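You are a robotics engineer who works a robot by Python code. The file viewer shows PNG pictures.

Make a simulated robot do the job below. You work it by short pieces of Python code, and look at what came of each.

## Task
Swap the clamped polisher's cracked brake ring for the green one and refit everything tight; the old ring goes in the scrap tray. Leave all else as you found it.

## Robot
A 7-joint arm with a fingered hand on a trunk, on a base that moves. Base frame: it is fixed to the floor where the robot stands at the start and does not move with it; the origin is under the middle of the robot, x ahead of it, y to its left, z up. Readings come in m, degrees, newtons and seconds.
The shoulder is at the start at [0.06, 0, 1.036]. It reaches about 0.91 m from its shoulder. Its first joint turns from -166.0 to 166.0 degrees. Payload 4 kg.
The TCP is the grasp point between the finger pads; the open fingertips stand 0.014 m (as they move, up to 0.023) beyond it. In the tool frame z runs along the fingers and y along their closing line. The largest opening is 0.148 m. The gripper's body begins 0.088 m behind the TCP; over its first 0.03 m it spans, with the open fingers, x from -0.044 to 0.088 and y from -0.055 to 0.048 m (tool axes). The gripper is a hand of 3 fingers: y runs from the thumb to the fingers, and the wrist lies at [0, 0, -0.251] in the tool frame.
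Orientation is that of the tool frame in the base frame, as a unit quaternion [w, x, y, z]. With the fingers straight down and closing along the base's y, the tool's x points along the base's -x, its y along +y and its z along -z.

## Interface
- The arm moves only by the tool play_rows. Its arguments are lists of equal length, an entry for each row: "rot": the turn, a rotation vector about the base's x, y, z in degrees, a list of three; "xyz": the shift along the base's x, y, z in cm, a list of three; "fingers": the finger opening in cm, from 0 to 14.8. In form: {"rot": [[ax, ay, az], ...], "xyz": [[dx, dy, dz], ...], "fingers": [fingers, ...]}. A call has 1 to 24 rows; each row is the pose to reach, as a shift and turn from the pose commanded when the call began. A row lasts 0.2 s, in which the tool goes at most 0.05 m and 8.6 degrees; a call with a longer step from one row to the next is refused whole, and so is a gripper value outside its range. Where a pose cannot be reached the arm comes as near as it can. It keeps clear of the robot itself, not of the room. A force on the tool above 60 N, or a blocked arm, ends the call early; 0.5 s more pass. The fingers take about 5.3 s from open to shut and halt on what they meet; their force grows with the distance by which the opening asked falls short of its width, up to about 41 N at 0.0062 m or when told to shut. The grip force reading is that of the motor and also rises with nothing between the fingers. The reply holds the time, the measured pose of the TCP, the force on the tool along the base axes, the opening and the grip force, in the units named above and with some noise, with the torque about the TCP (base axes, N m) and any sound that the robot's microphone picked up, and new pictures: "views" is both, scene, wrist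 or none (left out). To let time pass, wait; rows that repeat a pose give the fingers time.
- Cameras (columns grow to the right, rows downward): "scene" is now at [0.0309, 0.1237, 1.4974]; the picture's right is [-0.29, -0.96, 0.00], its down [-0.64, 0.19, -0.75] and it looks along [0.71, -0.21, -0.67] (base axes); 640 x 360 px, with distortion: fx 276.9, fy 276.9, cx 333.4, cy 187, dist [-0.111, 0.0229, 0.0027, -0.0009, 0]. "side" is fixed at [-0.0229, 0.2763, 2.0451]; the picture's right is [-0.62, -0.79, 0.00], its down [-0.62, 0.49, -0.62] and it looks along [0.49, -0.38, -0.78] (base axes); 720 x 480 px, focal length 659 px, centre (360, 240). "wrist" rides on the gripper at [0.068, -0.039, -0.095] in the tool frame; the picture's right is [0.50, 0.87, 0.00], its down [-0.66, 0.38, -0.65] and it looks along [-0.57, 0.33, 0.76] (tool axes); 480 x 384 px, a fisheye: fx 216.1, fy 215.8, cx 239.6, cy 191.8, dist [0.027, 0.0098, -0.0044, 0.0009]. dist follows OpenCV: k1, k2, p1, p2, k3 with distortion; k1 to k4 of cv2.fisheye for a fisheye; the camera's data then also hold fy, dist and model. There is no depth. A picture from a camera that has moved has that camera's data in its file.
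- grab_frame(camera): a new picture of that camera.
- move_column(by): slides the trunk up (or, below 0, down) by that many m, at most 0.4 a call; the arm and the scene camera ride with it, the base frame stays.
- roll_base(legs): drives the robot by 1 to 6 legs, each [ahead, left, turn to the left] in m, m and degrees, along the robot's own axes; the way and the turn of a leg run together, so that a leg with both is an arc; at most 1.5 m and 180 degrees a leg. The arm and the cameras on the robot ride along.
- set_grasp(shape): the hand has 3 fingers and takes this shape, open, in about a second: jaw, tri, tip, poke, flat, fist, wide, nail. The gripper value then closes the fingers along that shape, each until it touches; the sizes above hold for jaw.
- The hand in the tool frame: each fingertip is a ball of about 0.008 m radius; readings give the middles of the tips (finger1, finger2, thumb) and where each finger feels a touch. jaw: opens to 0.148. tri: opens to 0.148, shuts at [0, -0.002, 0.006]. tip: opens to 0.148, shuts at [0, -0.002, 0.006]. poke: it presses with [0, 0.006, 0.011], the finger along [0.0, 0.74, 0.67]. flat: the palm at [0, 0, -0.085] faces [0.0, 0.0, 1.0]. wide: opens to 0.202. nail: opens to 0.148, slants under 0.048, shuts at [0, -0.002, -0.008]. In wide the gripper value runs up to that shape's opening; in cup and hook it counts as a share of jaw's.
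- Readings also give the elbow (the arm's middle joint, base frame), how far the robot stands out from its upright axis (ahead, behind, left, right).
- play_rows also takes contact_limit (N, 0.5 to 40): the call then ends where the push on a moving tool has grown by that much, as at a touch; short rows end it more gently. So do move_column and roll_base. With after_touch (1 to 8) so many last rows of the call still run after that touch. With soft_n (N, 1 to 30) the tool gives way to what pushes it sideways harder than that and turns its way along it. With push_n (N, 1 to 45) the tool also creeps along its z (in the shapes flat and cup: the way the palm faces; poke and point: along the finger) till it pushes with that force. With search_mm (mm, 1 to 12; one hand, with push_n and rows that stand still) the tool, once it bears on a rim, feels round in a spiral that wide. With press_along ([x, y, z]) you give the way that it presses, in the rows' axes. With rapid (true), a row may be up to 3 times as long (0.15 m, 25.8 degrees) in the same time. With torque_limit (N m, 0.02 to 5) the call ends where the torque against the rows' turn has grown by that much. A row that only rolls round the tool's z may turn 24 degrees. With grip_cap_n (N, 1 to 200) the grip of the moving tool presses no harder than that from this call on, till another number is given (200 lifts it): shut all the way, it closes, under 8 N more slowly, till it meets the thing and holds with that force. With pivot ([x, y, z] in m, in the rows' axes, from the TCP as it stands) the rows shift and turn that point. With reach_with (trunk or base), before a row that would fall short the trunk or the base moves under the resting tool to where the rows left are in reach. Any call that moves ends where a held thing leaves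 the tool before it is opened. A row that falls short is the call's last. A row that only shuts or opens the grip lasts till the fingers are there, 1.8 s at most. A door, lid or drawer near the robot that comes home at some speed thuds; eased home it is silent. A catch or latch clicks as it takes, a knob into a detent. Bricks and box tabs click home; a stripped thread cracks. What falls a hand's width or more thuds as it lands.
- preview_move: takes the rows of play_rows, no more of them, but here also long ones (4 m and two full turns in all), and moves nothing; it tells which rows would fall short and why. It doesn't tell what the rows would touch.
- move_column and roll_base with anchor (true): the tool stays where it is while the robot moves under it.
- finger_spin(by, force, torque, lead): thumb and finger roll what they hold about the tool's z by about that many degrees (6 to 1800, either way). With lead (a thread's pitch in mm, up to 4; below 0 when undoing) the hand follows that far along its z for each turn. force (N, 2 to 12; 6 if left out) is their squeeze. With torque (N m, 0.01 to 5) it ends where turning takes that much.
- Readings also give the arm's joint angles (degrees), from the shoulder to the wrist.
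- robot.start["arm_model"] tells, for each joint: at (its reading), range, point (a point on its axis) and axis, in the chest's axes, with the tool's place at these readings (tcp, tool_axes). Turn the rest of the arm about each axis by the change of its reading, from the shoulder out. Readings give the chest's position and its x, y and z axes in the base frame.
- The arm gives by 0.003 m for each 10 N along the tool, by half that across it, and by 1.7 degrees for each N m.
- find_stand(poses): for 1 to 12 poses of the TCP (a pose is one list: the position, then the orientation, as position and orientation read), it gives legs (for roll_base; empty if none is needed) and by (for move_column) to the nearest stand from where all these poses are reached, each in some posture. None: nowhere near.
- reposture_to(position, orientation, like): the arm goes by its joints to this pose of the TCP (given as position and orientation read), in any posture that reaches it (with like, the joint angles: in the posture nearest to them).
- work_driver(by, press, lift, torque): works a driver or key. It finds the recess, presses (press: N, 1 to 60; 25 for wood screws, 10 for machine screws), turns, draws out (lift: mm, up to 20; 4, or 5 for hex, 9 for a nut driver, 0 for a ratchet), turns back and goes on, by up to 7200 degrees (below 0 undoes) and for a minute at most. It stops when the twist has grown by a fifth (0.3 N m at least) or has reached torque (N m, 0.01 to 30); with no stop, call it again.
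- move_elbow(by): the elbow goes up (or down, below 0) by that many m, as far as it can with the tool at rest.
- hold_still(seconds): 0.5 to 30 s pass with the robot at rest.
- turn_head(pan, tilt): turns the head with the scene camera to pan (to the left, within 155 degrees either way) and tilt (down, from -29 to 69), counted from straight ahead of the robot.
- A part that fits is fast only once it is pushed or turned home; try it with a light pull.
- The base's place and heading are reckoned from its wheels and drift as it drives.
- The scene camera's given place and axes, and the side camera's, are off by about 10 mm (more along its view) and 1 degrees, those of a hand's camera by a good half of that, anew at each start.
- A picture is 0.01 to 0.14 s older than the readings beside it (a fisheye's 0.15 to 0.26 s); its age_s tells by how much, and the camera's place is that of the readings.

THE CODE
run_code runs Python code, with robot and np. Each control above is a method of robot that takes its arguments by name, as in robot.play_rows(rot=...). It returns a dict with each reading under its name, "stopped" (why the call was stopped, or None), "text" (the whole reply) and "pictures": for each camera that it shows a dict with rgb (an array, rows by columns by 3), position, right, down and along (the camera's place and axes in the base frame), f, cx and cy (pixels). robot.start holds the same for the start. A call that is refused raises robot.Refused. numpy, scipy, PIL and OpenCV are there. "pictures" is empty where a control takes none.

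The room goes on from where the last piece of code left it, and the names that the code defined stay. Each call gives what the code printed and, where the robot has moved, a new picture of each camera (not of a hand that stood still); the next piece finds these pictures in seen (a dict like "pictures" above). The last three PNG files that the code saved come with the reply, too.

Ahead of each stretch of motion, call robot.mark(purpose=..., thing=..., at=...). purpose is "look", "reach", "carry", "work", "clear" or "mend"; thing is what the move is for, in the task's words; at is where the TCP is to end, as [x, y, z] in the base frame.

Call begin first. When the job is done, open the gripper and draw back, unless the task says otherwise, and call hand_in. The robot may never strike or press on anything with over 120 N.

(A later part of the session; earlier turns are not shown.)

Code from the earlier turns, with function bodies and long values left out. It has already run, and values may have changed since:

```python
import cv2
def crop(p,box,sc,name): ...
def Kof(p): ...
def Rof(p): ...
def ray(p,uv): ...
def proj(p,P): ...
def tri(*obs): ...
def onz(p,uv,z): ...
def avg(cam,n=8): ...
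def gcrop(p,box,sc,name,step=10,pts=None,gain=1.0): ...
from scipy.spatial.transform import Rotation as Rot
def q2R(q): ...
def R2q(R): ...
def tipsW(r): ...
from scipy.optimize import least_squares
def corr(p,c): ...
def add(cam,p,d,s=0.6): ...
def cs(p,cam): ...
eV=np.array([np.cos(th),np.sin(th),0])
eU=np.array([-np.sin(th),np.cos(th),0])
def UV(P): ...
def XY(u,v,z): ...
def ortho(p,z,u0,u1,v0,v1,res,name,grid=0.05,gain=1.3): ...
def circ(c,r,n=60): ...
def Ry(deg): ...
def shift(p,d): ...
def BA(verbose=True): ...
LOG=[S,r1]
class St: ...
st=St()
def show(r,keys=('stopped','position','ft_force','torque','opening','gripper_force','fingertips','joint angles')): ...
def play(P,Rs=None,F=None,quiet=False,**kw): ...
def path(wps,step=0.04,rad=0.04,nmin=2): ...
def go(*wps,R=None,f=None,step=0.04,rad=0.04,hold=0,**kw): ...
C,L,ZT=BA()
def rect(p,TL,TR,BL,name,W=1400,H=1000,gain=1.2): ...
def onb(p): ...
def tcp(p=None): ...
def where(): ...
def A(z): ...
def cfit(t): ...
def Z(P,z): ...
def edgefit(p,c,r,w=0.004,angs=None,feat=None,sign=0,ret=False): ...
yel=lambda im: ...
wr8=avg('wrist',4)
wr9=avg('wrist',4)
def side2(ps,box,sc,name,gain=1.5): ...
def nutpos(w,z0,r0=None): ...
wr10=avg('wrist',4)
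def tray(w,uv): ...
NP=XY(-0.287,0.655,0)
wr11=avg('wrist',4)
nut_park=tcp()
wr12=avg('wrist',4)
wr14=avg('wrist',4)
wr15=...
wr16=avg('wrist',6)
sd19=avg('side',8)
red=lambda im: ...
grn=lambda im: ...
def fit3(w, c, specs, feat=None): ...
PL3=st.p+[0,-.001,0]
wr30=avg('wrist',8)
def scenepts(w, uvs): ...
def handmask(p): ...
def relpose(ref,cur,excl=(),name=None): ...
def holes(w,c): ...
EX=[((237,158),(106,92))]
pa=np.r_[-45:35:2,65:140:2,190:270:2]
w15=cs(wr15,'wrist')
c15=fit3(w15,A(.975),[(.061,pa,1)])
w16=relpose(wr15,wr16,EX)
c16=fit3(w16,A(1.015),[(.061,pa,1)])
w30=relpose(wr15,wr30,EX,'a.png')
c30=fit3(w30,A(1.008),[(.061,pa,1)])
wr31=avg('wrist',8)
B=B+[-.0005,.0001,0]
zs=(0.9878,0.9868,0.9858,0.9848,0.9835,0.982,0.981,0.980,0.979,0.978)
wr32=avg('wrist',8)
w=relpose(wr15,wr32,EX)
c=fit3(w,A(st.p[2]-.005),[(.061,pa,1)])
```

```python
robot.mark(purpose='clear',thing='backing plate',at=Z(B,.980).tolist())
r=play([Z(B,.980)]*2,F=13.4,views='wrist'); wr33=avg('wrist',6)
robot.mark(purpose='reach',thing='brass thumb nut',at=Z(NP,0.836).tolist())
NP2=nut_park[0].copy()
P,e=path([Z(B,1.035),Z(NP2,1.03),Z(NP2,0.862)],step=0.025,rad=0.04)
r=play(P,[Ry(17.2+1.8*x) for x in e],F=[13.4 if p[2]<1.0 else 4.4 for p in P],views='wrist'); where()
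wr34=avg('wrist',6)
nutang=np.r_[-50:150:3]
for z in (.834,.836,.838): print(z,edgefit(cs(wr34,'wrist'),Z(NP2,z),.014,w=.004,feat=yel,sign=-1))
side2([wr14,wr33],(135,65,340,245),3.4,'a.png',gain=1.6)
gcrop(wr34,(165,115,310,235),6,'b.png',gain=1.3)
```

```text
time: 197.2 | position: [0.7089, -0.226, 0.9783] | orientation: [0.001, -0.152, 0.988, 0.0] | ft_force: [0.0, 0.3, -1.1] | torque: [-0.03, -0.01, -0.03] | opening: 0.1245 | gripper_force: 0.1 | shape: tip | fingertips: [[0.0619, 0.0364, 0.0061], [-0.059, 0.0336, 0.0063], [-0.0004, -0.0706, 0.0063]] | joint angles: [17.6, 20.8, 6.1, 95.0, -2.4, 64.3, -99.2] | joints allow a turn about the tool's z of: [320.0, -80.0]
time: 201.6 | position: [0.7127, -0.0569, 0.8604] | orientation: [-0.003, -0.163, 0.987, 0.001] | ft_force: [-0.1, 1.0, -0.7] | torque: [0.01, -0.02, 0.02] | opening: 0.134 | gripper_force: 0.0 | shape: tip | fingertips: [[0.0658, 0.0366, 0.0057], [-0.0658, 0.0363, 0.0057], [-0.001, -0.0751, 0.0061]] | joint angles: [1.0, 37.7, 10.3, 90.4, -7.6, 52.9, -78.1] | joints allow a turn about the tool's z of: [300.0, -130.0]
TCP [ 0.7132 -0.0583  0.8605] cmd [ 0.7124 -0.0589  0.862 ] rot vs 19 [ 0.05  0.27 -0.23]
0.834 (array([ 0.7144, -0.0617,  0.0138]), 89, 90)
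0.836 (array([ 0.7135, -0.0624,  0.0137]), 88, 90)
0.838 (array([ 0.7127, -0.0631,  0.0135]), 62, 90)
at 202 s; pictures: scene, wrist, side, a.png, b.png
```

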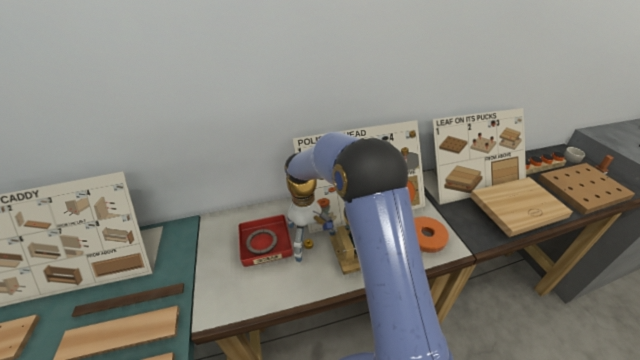

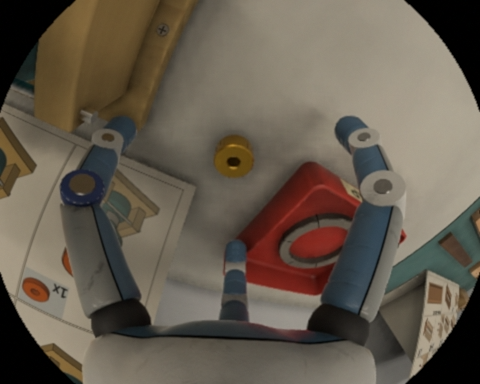

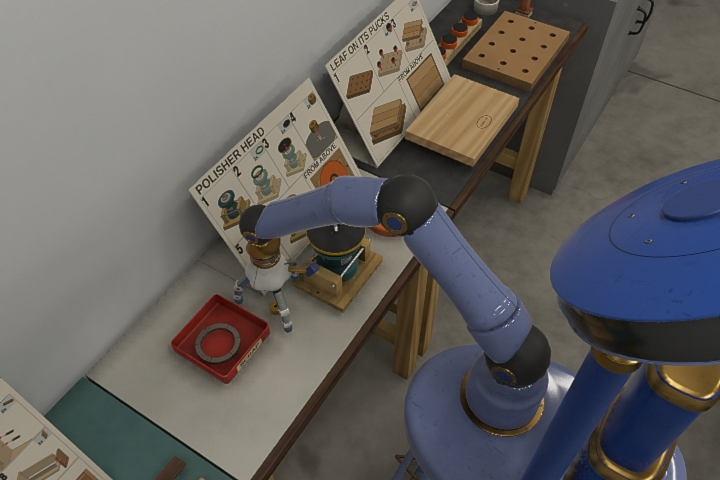

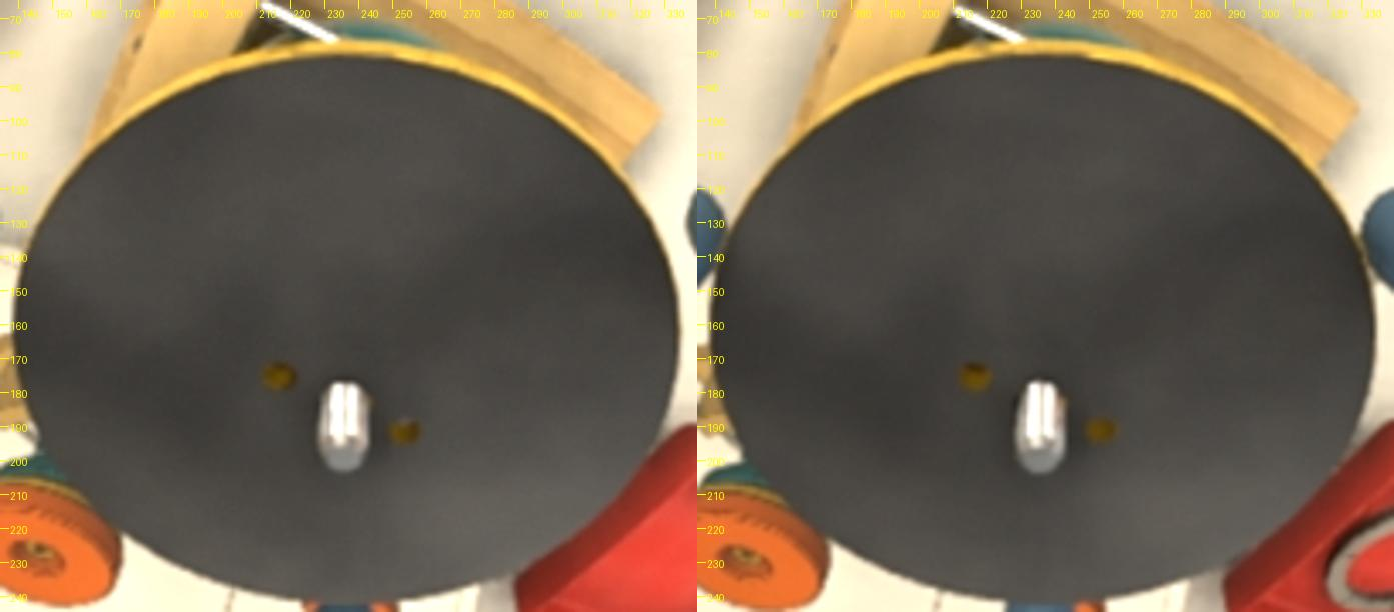

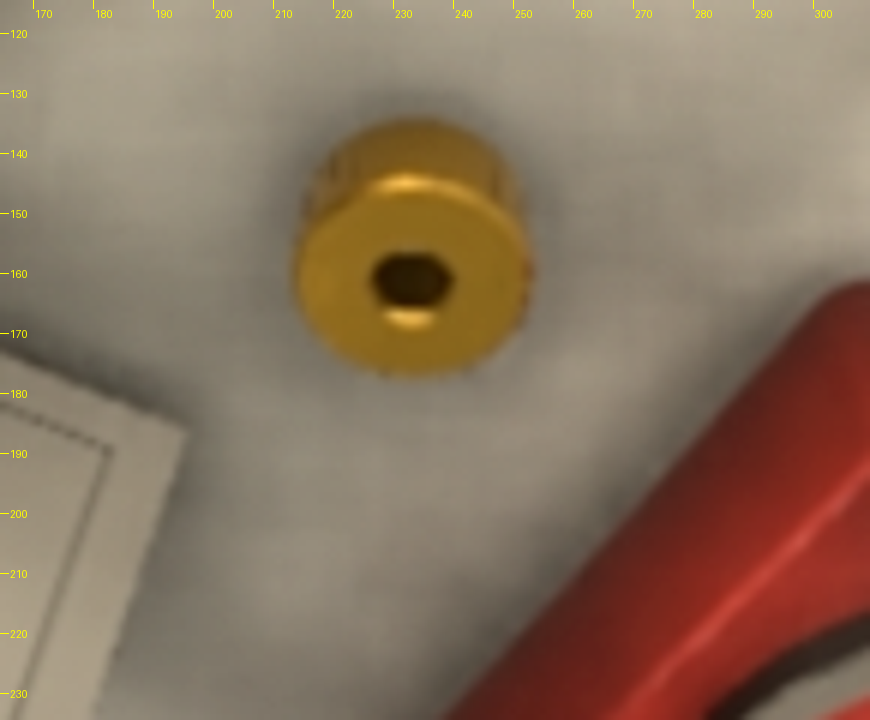

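```python
sd34=avg('side',4)
N3=st.p+[.0007,-.002,0]
P=[st.p+(N3-st.p)*min(1,(i+1)/10)-[0,0,0.0004*(i+1)] for i in range(10)]+[Z(N3,z) for z in (0.855,0.851,0.847,0.843,0.840,0.838)]
r=play(P,F=4.0,views='wrist'); where()
wr35=avg('wrist',6)
side2([wr12,wr35],(165,115,310,235),4.5,'a.png',gain=1.3)
side2([sd19,sd34],(160,280,290,395),5,'b.png',gain=1.3)
```

```text
time: 207.0 | position: [0.7125, -0.0589, 0.837] | orientation: [-0.002, -0.163, 0.987, 0.001] | ft_force: [-0.1, -0.5, 0.3] | torque: [0.0, 0.02, -0.02] | opening: 0.0392 | gripper_force: 0.1 | shape: tip | fingertips: [[0.0238, 0.0145, 0.0062], [-0.0244, 0.0139, 0.0056], [0.0005, -0.0285, 0.0065]] | joint angles: [1.2, 39.8, 10.0, 91.4, -8.1, 49.7, -78.0] | joints allow a turn about the tool's z of: [300.0, -130.0]
TCP [ 0.7131 -0.0605  0.836 ] cmd [ 0.7131 -0.0609  0.838 ] rot vs 19 [ 0.04  0.19 -0.14]
at 207 s; pictures: scene, wrist, side, a.png, b.png
```

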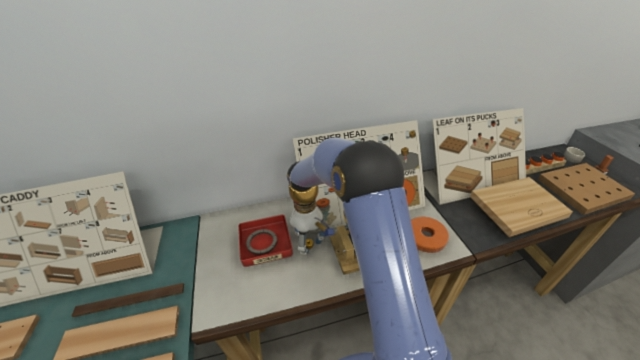

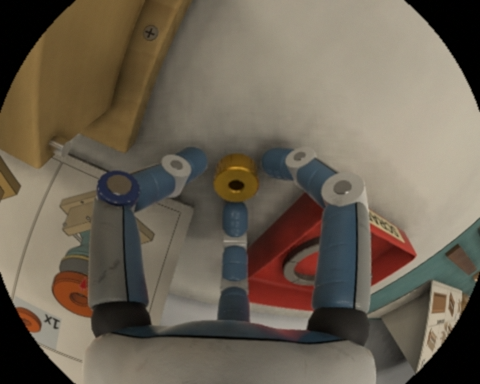

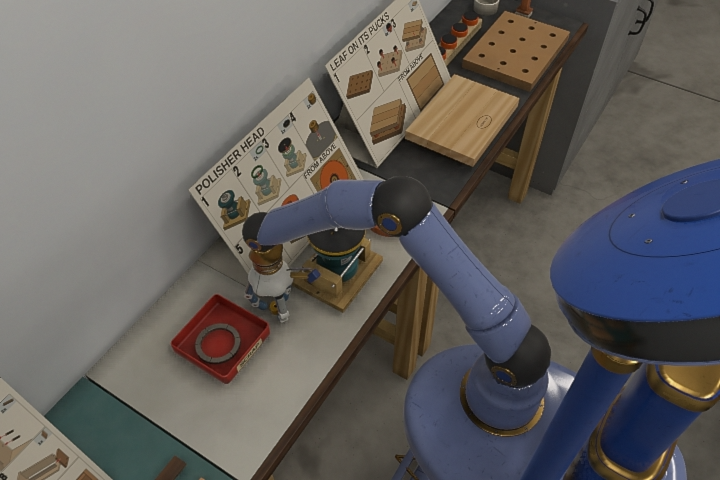

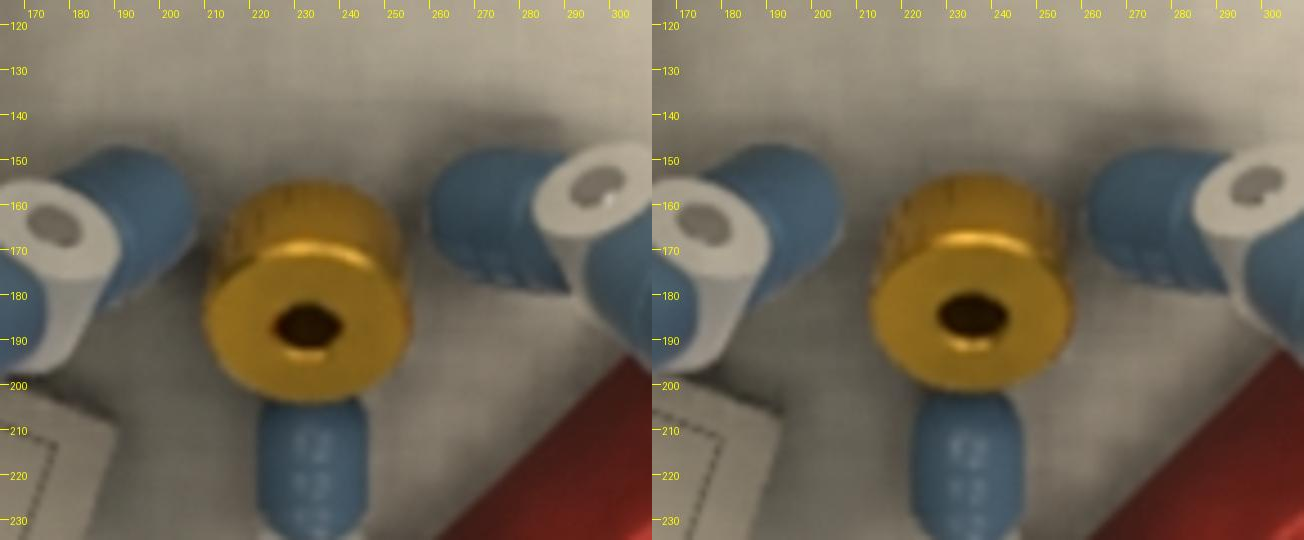

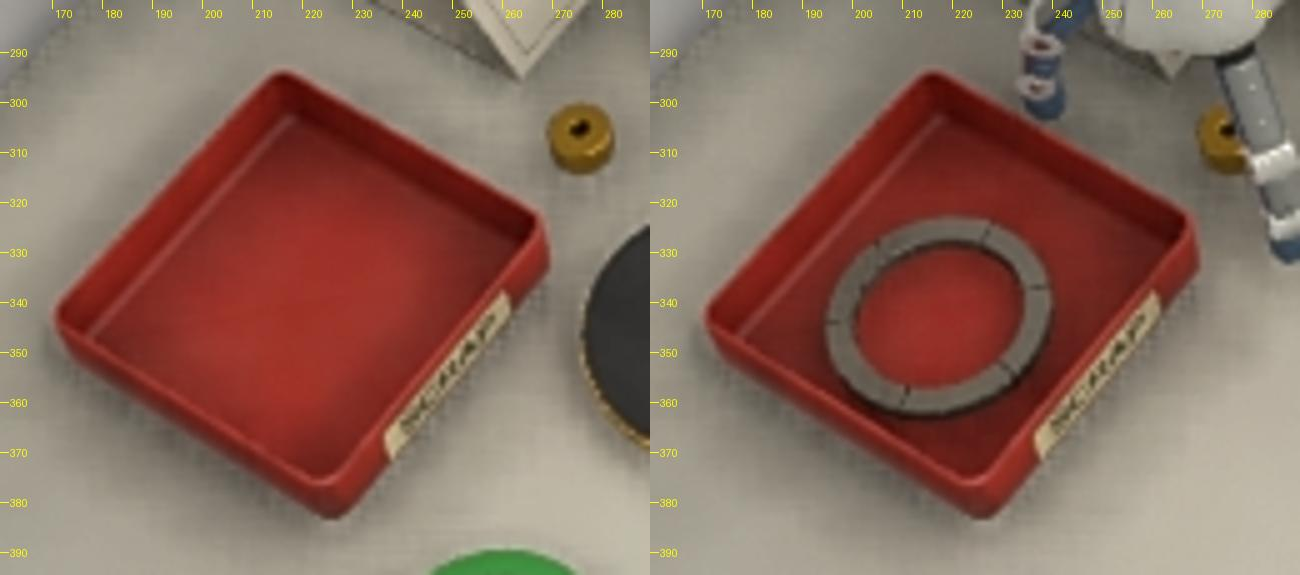

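```python
st.p=st.p+[0,0.0008,-.0014]
r=play([st.p]*2,F=0,grip_cap_n=12,views='wrist'); nut_grip=where(); print(cfit(r['fingertips']))
wr36=avg('wrist',6)
if 0.02<r['opening']<0.029 and r['gripper_force']>6:
    robot.mark(purpose='carry',thing='brass thumb nut',at=A(0.998).tolist())
    r=go(Z(N3,1.04),A(1.045),A(1.026),step=0.033,rad=0.05,views='wrist'); where()
    wr37=avg('wrist',8)
    side2([wr36,wr37],(195,120,280,225),8,'a.png',gain=1.6)
```

```text
time: 208.7 | position: [0.7124, -0.0588, 0.8369] | orientation: [-0.002, -0.163, 0.987, 0.001] | ft_force: [-0.2, -0.4, -0.6] | mean force: [0.0, 0.02, 0.11] | torque: [-0.02, 0.01, 0.01] | opening: 0.0231 | gripper_force: 9.8 | shape: tip | fingertips: [[0.0169, 0.0099, 0.0049], [-0.018, 0.0083, 0.006], [0.0004, -0.0181, 0.006]] | touch: [[0.0119, 0.007, 0.0045], [-0.0127, 0.0073, 0.0066], [0.0003, -0.0124, 0.0055]] | joint angles: [1.2, 39.8, 10.0, 91.4, -8.1, 49.7, -78.0] | joints allow a turn about the tool's z of: [300.0, -130.0]
TCP [ 0.7131 -0.0604  0.8359] cmd [ 0.7131 -0.0601  0.8366] rot vs 19 [ 0.04  0.18 -0.14]
(array([-0.0002,  0.0011]), 0.0192)
time: 212.2 | position: [0.7087, -0.2268, 1.0275] | orientation: [-0.002, -0.164, 0.986, -0.002] | ft_force: [1.1, 0.2, -0.7] | torque: [0.05, 0.04, 0.02] | opening: 0.0231 | gripper_force: 12.1 | shape: tip | fingertips: [[0.0169, 0.0099, 0.0049], [-0.0165, 0.009, 0.0047], [0.0004, -0.0179, 0.0054]] | touch: [[0.0115, 0.0072, 0.0059], [-0.0123, 0.0074, 0.0056], [-0.0004, -0.0119, 0.0053]] | joint angles: [19.2, 18.8, 8.2, 89.3, -2.9, 72.3, -100.4] | joints allow a turn about the tool's z of: [320.0, -80.0]
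TCP [ 0.7098 -0.2266  1.0262] cmd [ 0.7086 -0.2258  1.026 ] rot vs 19 [-0.3   0.13 -0.11]
at 212 s; pictures: scene, wrist, side, a.png
```

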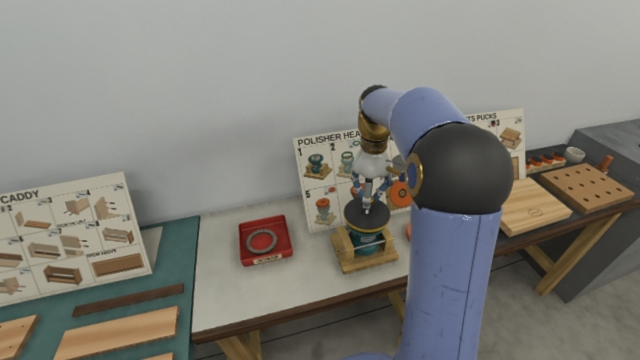

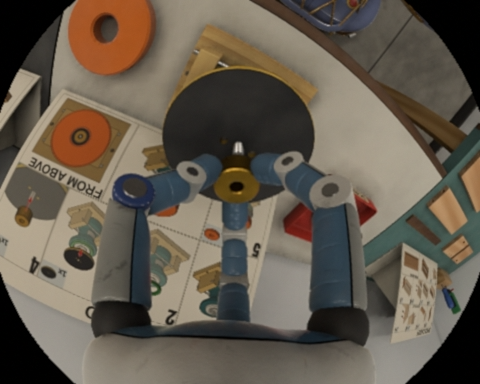

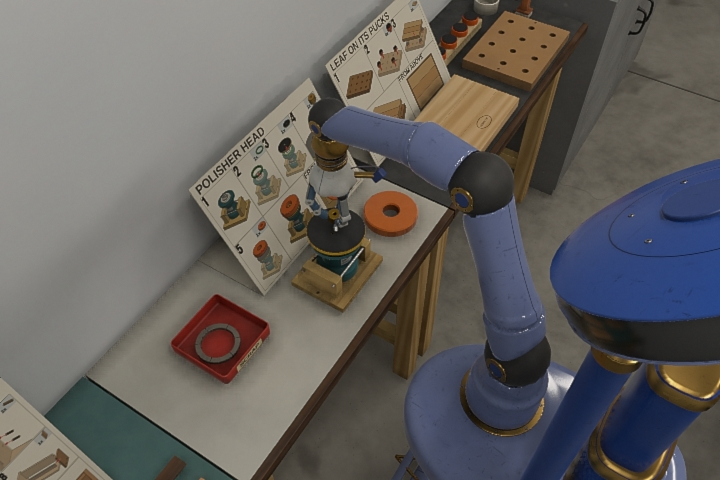

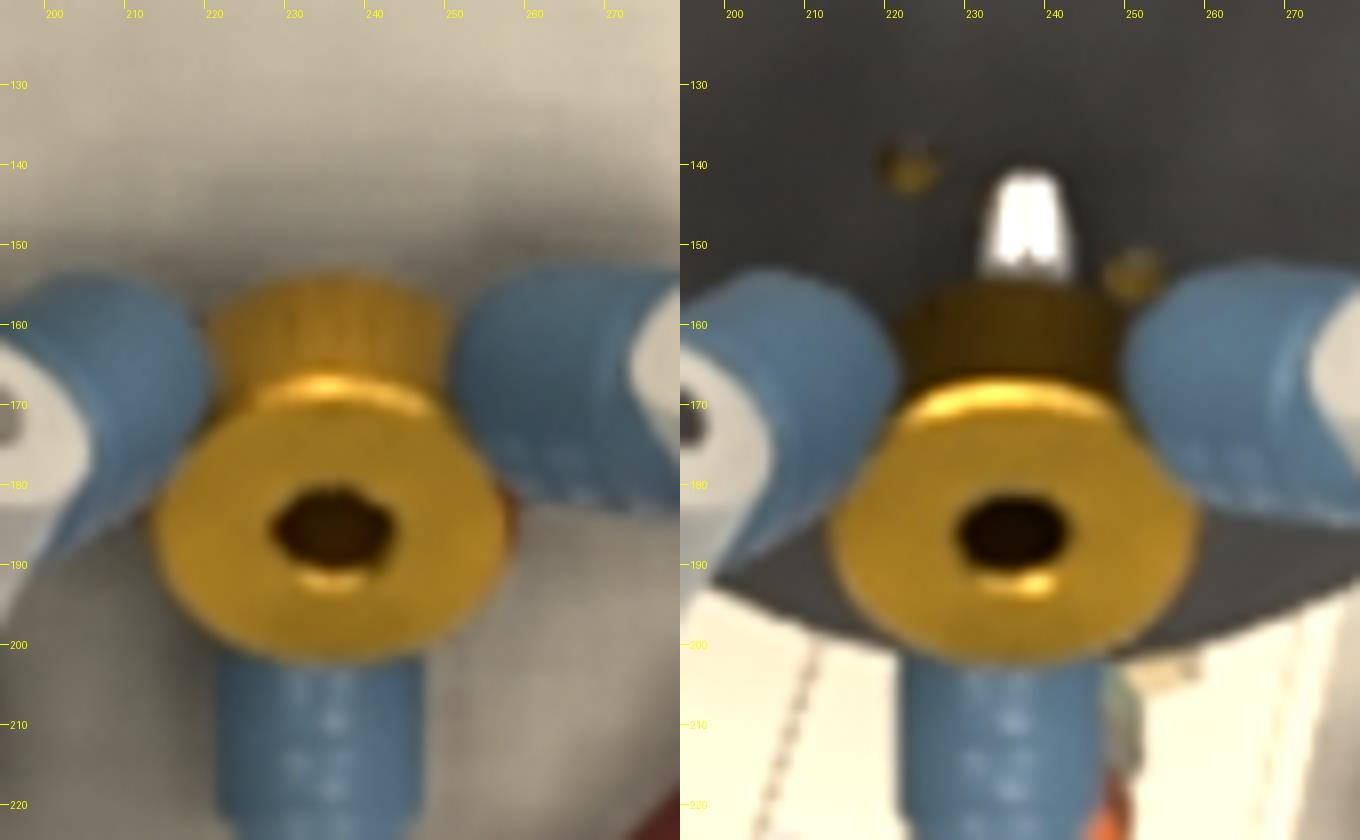

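```python
pb=np.r_[-5:30:2,68:100:2,140:320:2]
def nutoff(pic,uv,dz):
    w=cs(pic,'wrist'); c=fit3(w,A(.976),[(.061,pb,1)]); p,R=tcp(pic)
    n=onz(w,uv,p[2]+dz); print('plate',c,'nut',n.round(4),'nut-plate mm',((n-c[0])*1000).round(1),'nut in tool',(R.inv().apply(n-p)*1000).round(1)); return n-c[0]
a=nutoff(wr8,(236,186.7),0.0)
b=nutoff(wr37,(236.1,186.2),-0.0006)
nutoff(wr10,(233.2,189.3),0.0); nutoff(wr11,(233.2,189.6),0.0)
print((b-a)*1000)
```

```text
plate (array([ 0.709 , -0.2264,  0.9762]), 0.16, 121) nut [ 0.7087 -0.2272  0.9927] nut-plate mm [-0.3 -0.8 16.5] nut in tool [-0.1 -1.6  0. ]
plate (array([ 0.7102, -0.2272,  0.9756]), 0.17, 113) nut [ 0.7104 -0.2279  1.0256] nut-plate mm [ 0.2 -0.7 50. ] nut in tool [-0.1 -1.5  0.6]
plate (array([ 0.7105, -0.2245,  0.9752]), 0.11, 92) nut [ 0.711  -0.2225  1.    ] nut-plate mm [ 0.5  2.  24.8] nut in tool [-2.7 -2.  -0. ]
plate (array([ 0.71  , -0.2249,  0.9778]), 0.15, 102) nut [ 0.7105 -0.2225  1.0238] nut-plate mm [ 0.5  2.4 46. ] nut in tool [-2.9 -1.9 -0. ]
[ 0.48716472  0.11095836 33.46699594]
at 212 s; pictures: none, as the robot has not moved
```

```python
B=st.p+[-.0005,-.0001,0]
st.R=Rot.from_rotvec(np.radians([-.25,.15,0]))*Ry(19)
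zs=(1.021,1.016,1.011,1.008,1.006,1.004,1.002,1.000,0.9985,0.997,0.9955,0.994)
r=play([Z(B,z) for z in zs],[Ry(19)]*len(zs),contact_limit=4,views='wrist'); where()
wr38=avg('wrist',8)
side2([wr9,wr38],(195,130,280,225),8,'a.png',gain=1.8)
nutoff(wr38,(236.1,186.2),-0.0006)
```

```text
time: 214.8 | position: [0.7088, -0.2254, 0.9996] | orientation: [0.0, -0.164, 0.986, 0.003] | ft_force: [-0.8, 1.0, -2.1] | torque: [0.0, 0.01, 0.03] | opening: 0.023 | gripper_force: 12.1 | shape: tip | fingertips: [[0.0169, 0.0099, 0.0049], [-0.0161, 0.0105, 0.0057], [0.0004, -0.0179, 0.0054]] | touch: [[0.0118, 0.0068, 0.0049], [-0.0117, 0.007, 0.0063], [0.0, -0.012, 0.005]] | joint angles: [19.5, 19.9, 8.2, 92.8, -2.7, 67.7, -100.6] | joints allow a turn about the tool's z of: [320.0, -80.0] | stopped in row 11: the force on the tool changed by as much as was asked; the commanded pose now lies on the row's line, as far along as the tool got
TCP [ 0.7085 -0.2246  0.9988] cmd [ 0.7088 -0.2254  0.9996] rot vs 19 [ 0.35  0.03 -0.06]
plate (array([ 0.7092, -0.2257,  0.9762]), 0.15, 123) nut [ 0.7091 -0.226   0.9982] nut-plate mm [-0.1 -0.3 22. ] nut in tool [-0.1 -1.5  0.6]
at 215 s; pictures: scene, wrist, side, a.png
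```

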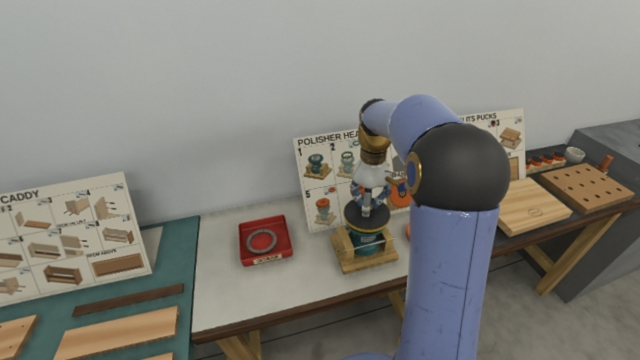

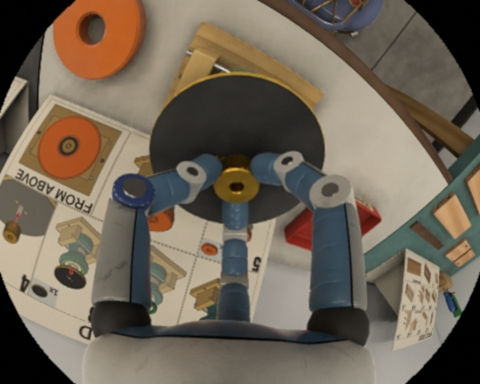

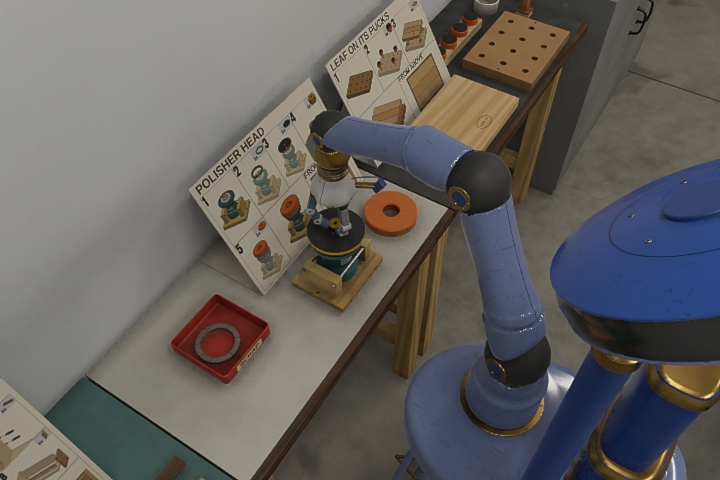

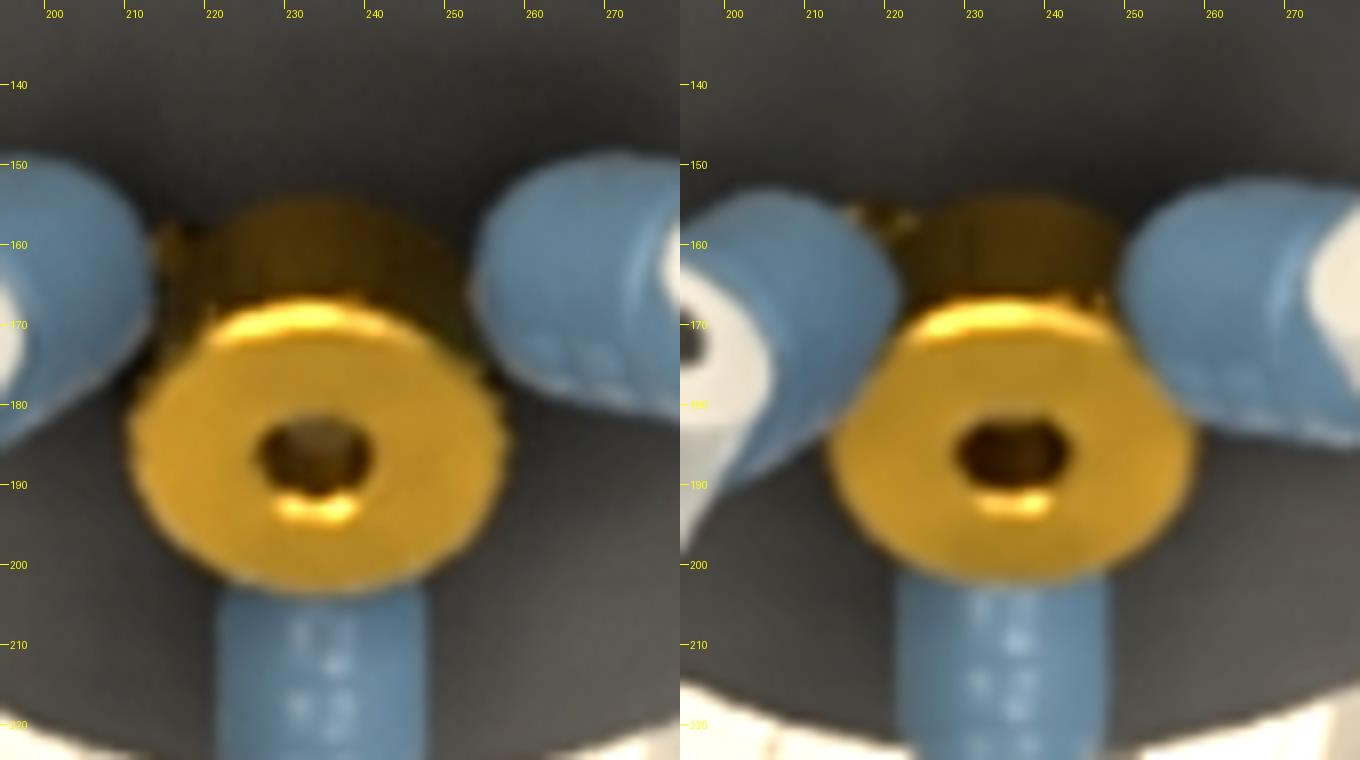

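```python
robot.mark(purpose='work',thing='brass thumb nut',at=A(0.993).tolist())
r=robot.finger_spin(by=1800,force=8,lead=1.25); show(r); where()
wr39=avg('wrist',8)
side2([wr8,wr39],(195,130,280,225),8,'a.png',gain=1.8)
```

```text
time: 278.5 | position: [0.707, -0.2241, 0.9927] | orientation: [0.009, -0.632, 0.775, 0.004] | ft_force: [-0.7, -0.4, 0.3] | mean force: [-0.15, -0.16, -0.41] | torque: [0.0, 0.02, 0.01] | opening: 0.0321 | gripper_force: 0.0 | shape: tip | fingertips: [[0.0219, 0.0116, 0.0065], [-0.0216, 0.0112, 0.006], [-0.0007, -0.0252, 0.0059]] | joint angles: [-32.4, 32.7, -64.4, 94.4, 31.7, 72.6, 172.4] | fingers rolled: 1380.0 | strokes: 8
TCP [ 0.7076 -0.2251  0.9932] cmd [ 0.7088 -0.2254  0.9996] rot vs 19 [ 0.56 -0.86 59.46]
at 279 s; pictures: scene, wrist, side, a.png
```

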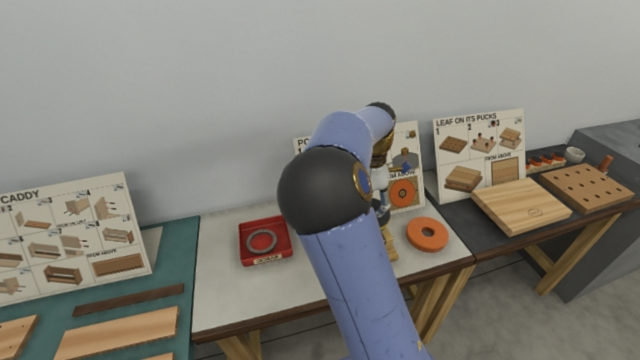

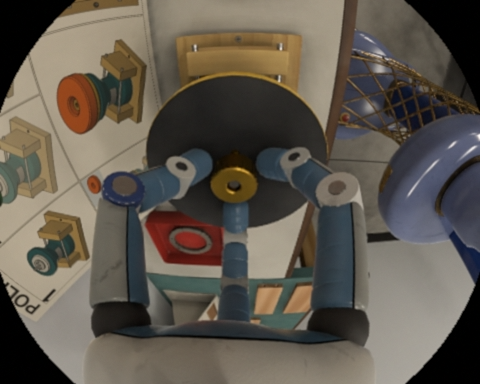

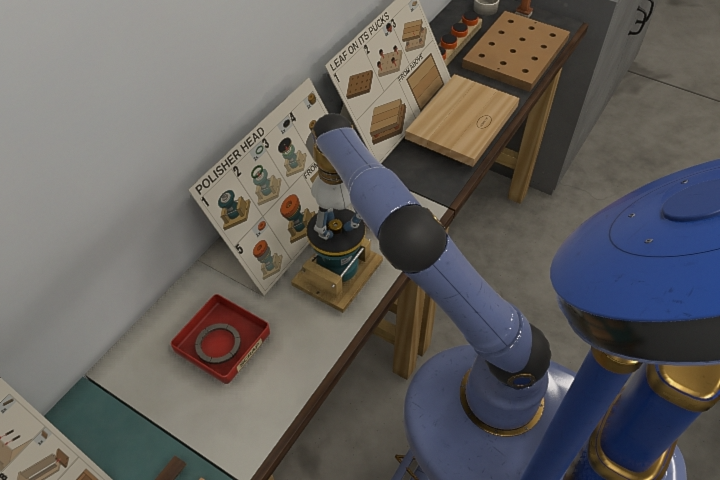

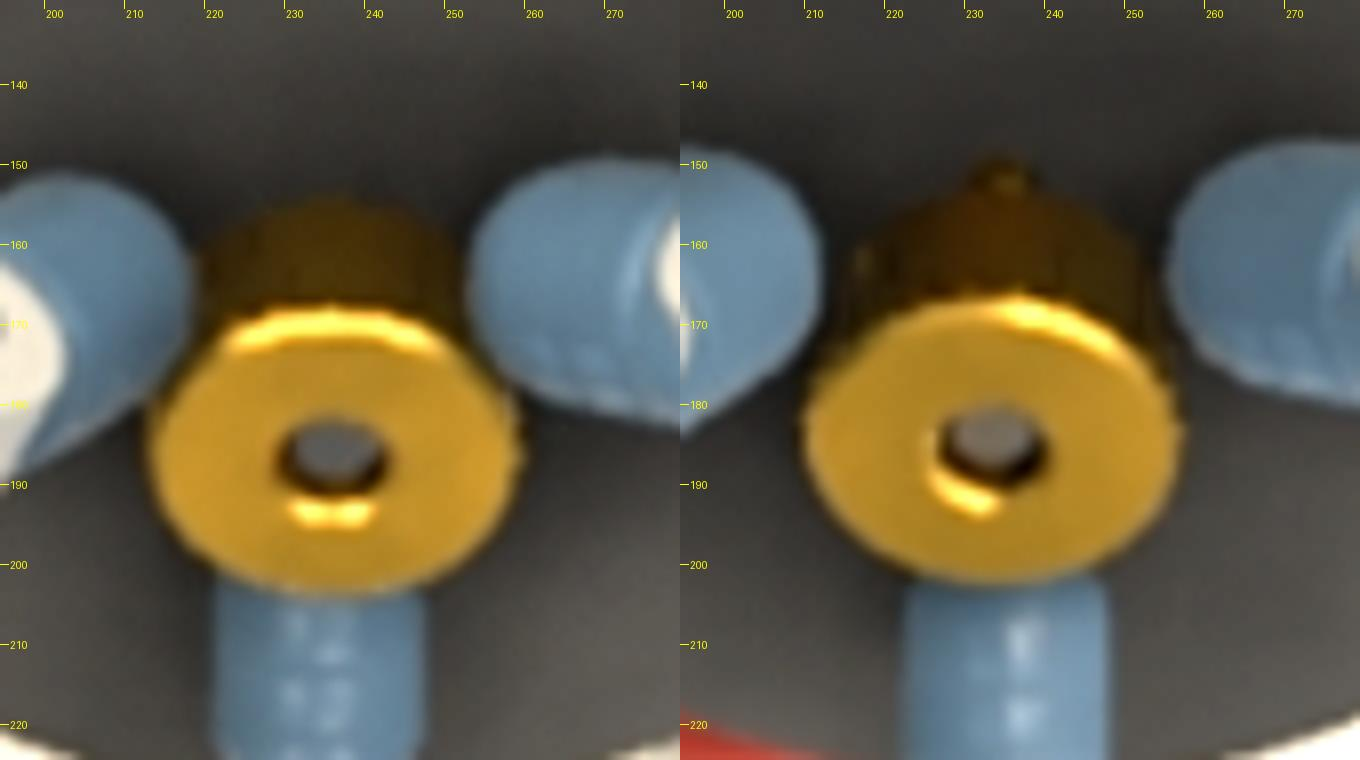

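```python
print(r['stopped'])
st.p=(tcp()[0]+np.array(r['position']))/2; st.R=tcp()[1]
y0=78.5
T_=np.array([0.7085,-0.2255,0.9930])
Rs=[Ry(y0+5)]+[Ry(y0+5+23*(i+1)) for i in range(13)]
pv=robot.preview_move(rot=[np.degrees((R*st.R.inv()).as_rotvec()).round(4).tolist() for R in Rs],xyz=[((T_-st.p)*100).round(4).tolist()]*len(Rs),fingers=[3.6]*len(Rs)); print(pv['text'])
```

```text
None
would fall short: row 9, 10, 11, 12, 13, 14 (row 9: joint 6, 7 at its end (1 is at the shoulder); short by 0.001 m and 143.0 degrees; another posture of the arm reaches the last pose; with reach_with the robot looks for a place from which the rows are in reach)
fingertips at the last pose, as now bent (base frame): [[0.683, -0.223, 0.988], [0.723, -0.207, 0.988], [0.718, -0.249, 0.988]]
at 279 s; pictures: scene, wrist, side
```

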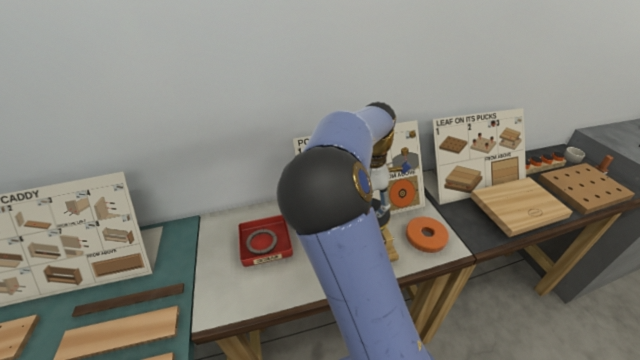

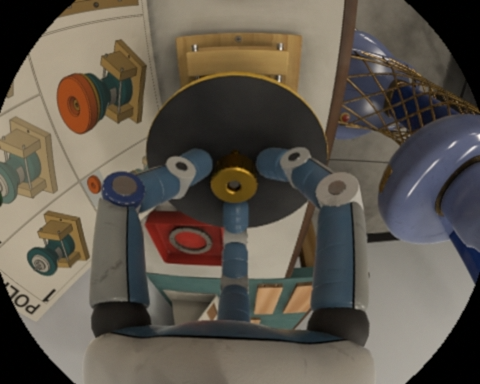

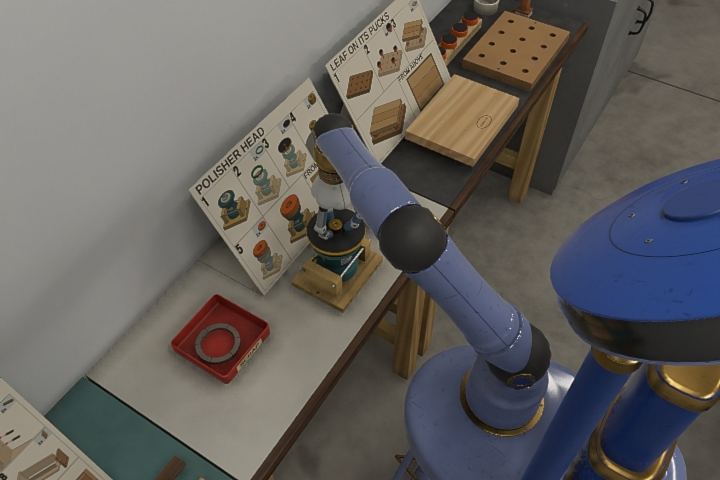

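```python
def rots(Rs):
    out=[]; prev=np.zeros(3)
    for R in Rs:
        v=np.degrees((R*st.R.inv()).as_rotvec()); n=np.linalg.norm(v)
        if n>1e-6:
            v2=v*(1-360/n)
            if np.linalg.norm(v2-prev)<np.linalg.norm(v-prev): v=v2
        out.append(v.round(4).tolist()); prev=v
    return out
args=dict(rot=rots(Rs),xyz=[((T_-st.p)*100).round(4).tolist()]*len(Rs),fingers=[3.6]*len(Rs))
pv=robot.preview_move(**args); print(pv['text'])
if pv['text'].startswith('every row'):
    r=robot.play_rows(**args,grip_cap_n=200,views='wrist'); LOG.append(r); show(r)
    st.p=T_.copy(); st.R=Rs[-1]; st.f=3.6; where()
    wr40=avg('wrist',8)
    side2([wr8,wr40],(195,130,280,225),8,'a.png',gain=1.8)
```

```text
every row is in reach
fingertips at the last pose, as now bent (base frame): [[0.683, -0.223, 0.988], [0.723, -0.207, 0.988], [0.718, -0.249, 0.988]]
time: 282.0 | position: [0.708, -0.2265, 0.9927] | orientation: [-0.002, -0.193, 0.981, 0.001] | ft_force: [0.2, 1.5, -0.4] | torque: [0.02, -0.01, 0.01] | opening: 0.0345 | gripper_force: 0.1 | shape: tip | fingertips: [[0.0234, 0.0132, 0.0071], [-0.0229, 0.0136, 0.0067], [0.0005, -0.025, 0.0066]] | joint angles: [7.6, 20.1, -6.8, 93.4, 2.7, 66.7, -108.3] | joints allow a turn about the tool's z of: [330.0, -70.0]
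TCP [ 0.7084 -0.2255  0.9924] cmd [ 0.7085 -0.2255  0.993 ] rot vs 19 [-0.01  0.01  3.41]
at 282 s; pictures: scene, wrist, side, a.png
```

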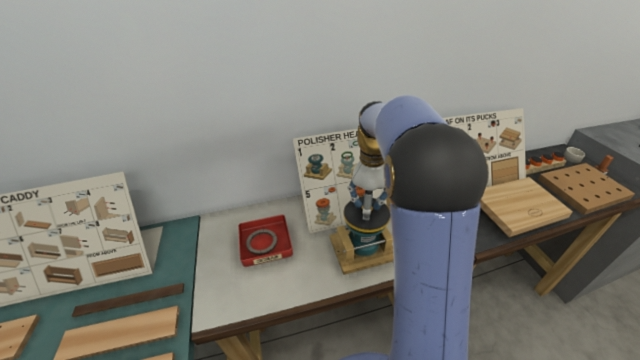

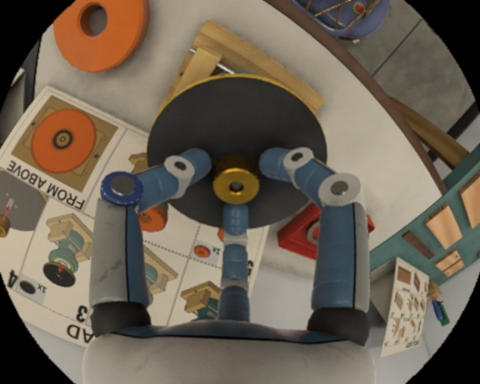

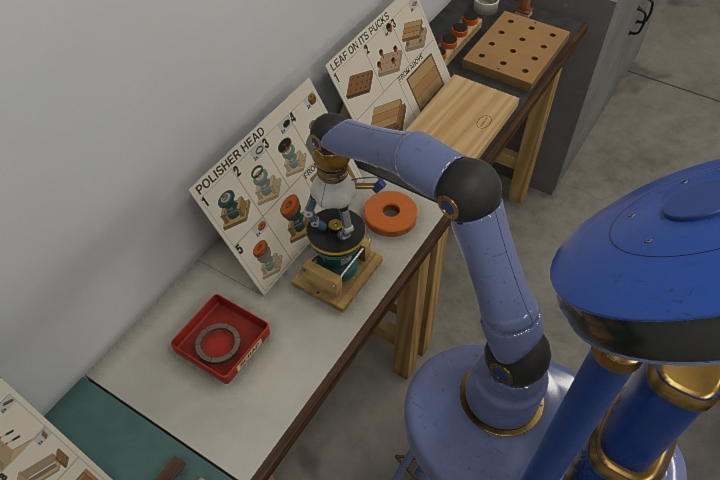

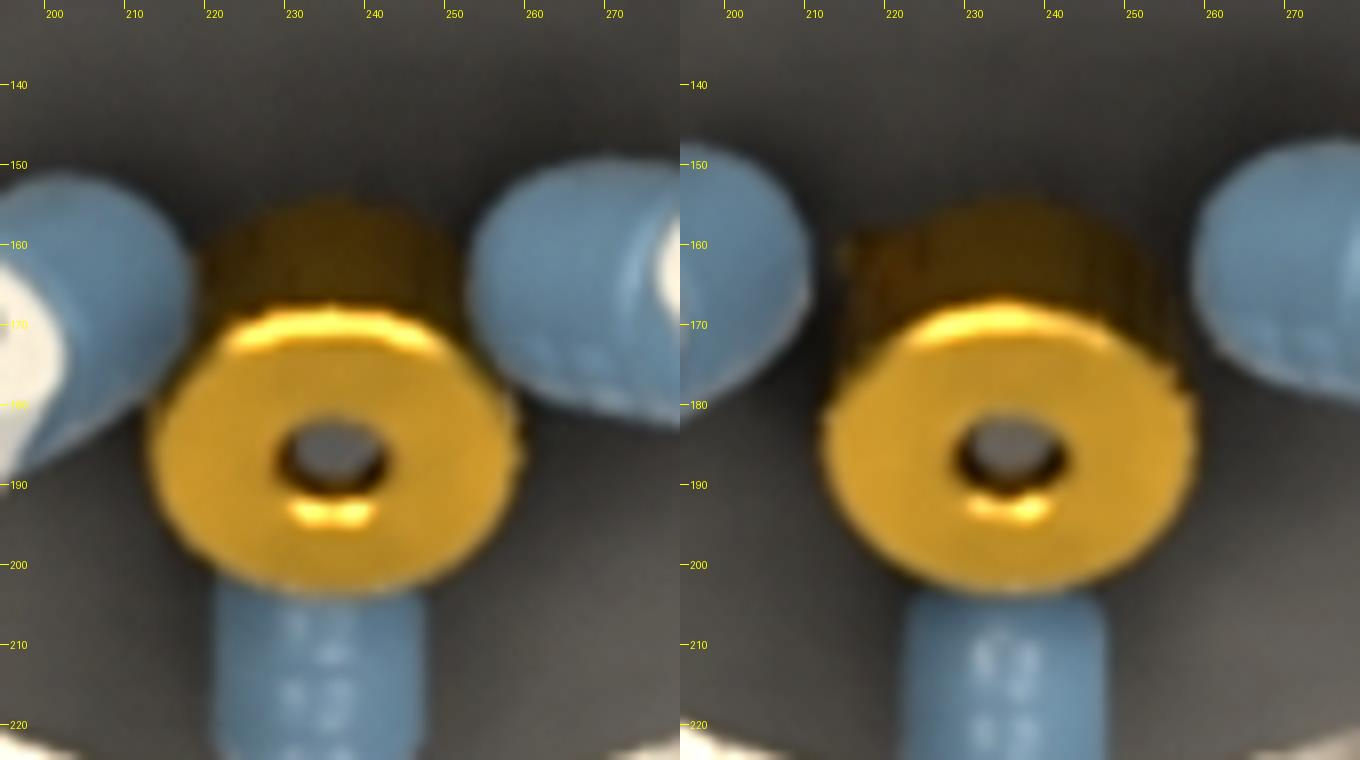

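```python
r=play([st.p]*2,F=0,views='wrist')
def yaw(): return 19+np.degrees((tcp()[1]*Ry(19).inv()).as_rotvec()[2])
def twist(step,n,lim):
    r=robot.play_rows(rot=[[0,0,-step*(i+1)] for i in range(n)],xyz=[[0,0,0]]*n,fingers=[0]*n,torque_limit=lim,views='wrist'); LOG.append(r); show(r); print('yaw',yaw()); return r
r=twist(5,24,0.35); where()
wr41=avg('wrist',8)
side2([wr40,wr41],(195,130,280,225),8,'a.png',gain=1.8)
```

```text
time: 283.7 | position: [0.7087, -0.2253, 0.9921] | orientation: [-0.002, -0.193, 0.981, 0.001] | ft_force: [2.0, -0.6, -3.6] | mean force: [0.47, -0.3, -0.31] | torque: [0.05, -0.04, 0.03] | opening: 0.022 | gripper_force: 41.1 | shape: tip | fingertips: [[0.0157, 0.0104, 0.0047], [-0.0146, 0.0091, 0.0065], [-0.0001, -0.016, 0.005]] | touch: [[0.012, 0.0081, 0.0056], [-0.0121, 0.0072, 0.0052], [0.0004, -0.0122, 0.0048]] | joint angles: [7.6, 20.1, -6.8, 93.6, 2.7, 66.6, -108.4] | joints allow a turn about the tool's z of: [330.0, -70.0]
time: 288.9 | position: [0.7063, -0.2267, 0.9923] | orientation: [-0.001, 0.751, 0.66, -0.002] | ft_force: [-2.2, -3.2, -4.5] | torque: [-0.02, 0.0, 0.19] | opening: 0.0219 | gripper_force: 41.4 | shape: tip | fingertips: [[0.0189, 0.0072, 0.0042], [-0.0133, 0.0109, 0.0056], [-0.0002, -0.017, 0.0053]] | touch: [[0.0134, 0.0058, 0.0049], [-0.0098, 0.0084, 0.0052], [0.0009, -0.0126, 0.0048]] | joint angles: [-6.8, 21.5, -25.4, 93.8, 9.9, 67.2, 5.5] | joints allow a turn about the tool's z of: [210.0, -190.0]
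yaw -97.38634798109506
TCP [ 0.7078 -0.2265  0.9904] cmd [ 0.7085 -0.2255  0.993 ] rot vs 19 [  -0.36    0.36 -116.39]
at 289 s; pictures: scene, wrist, side, a.png
```

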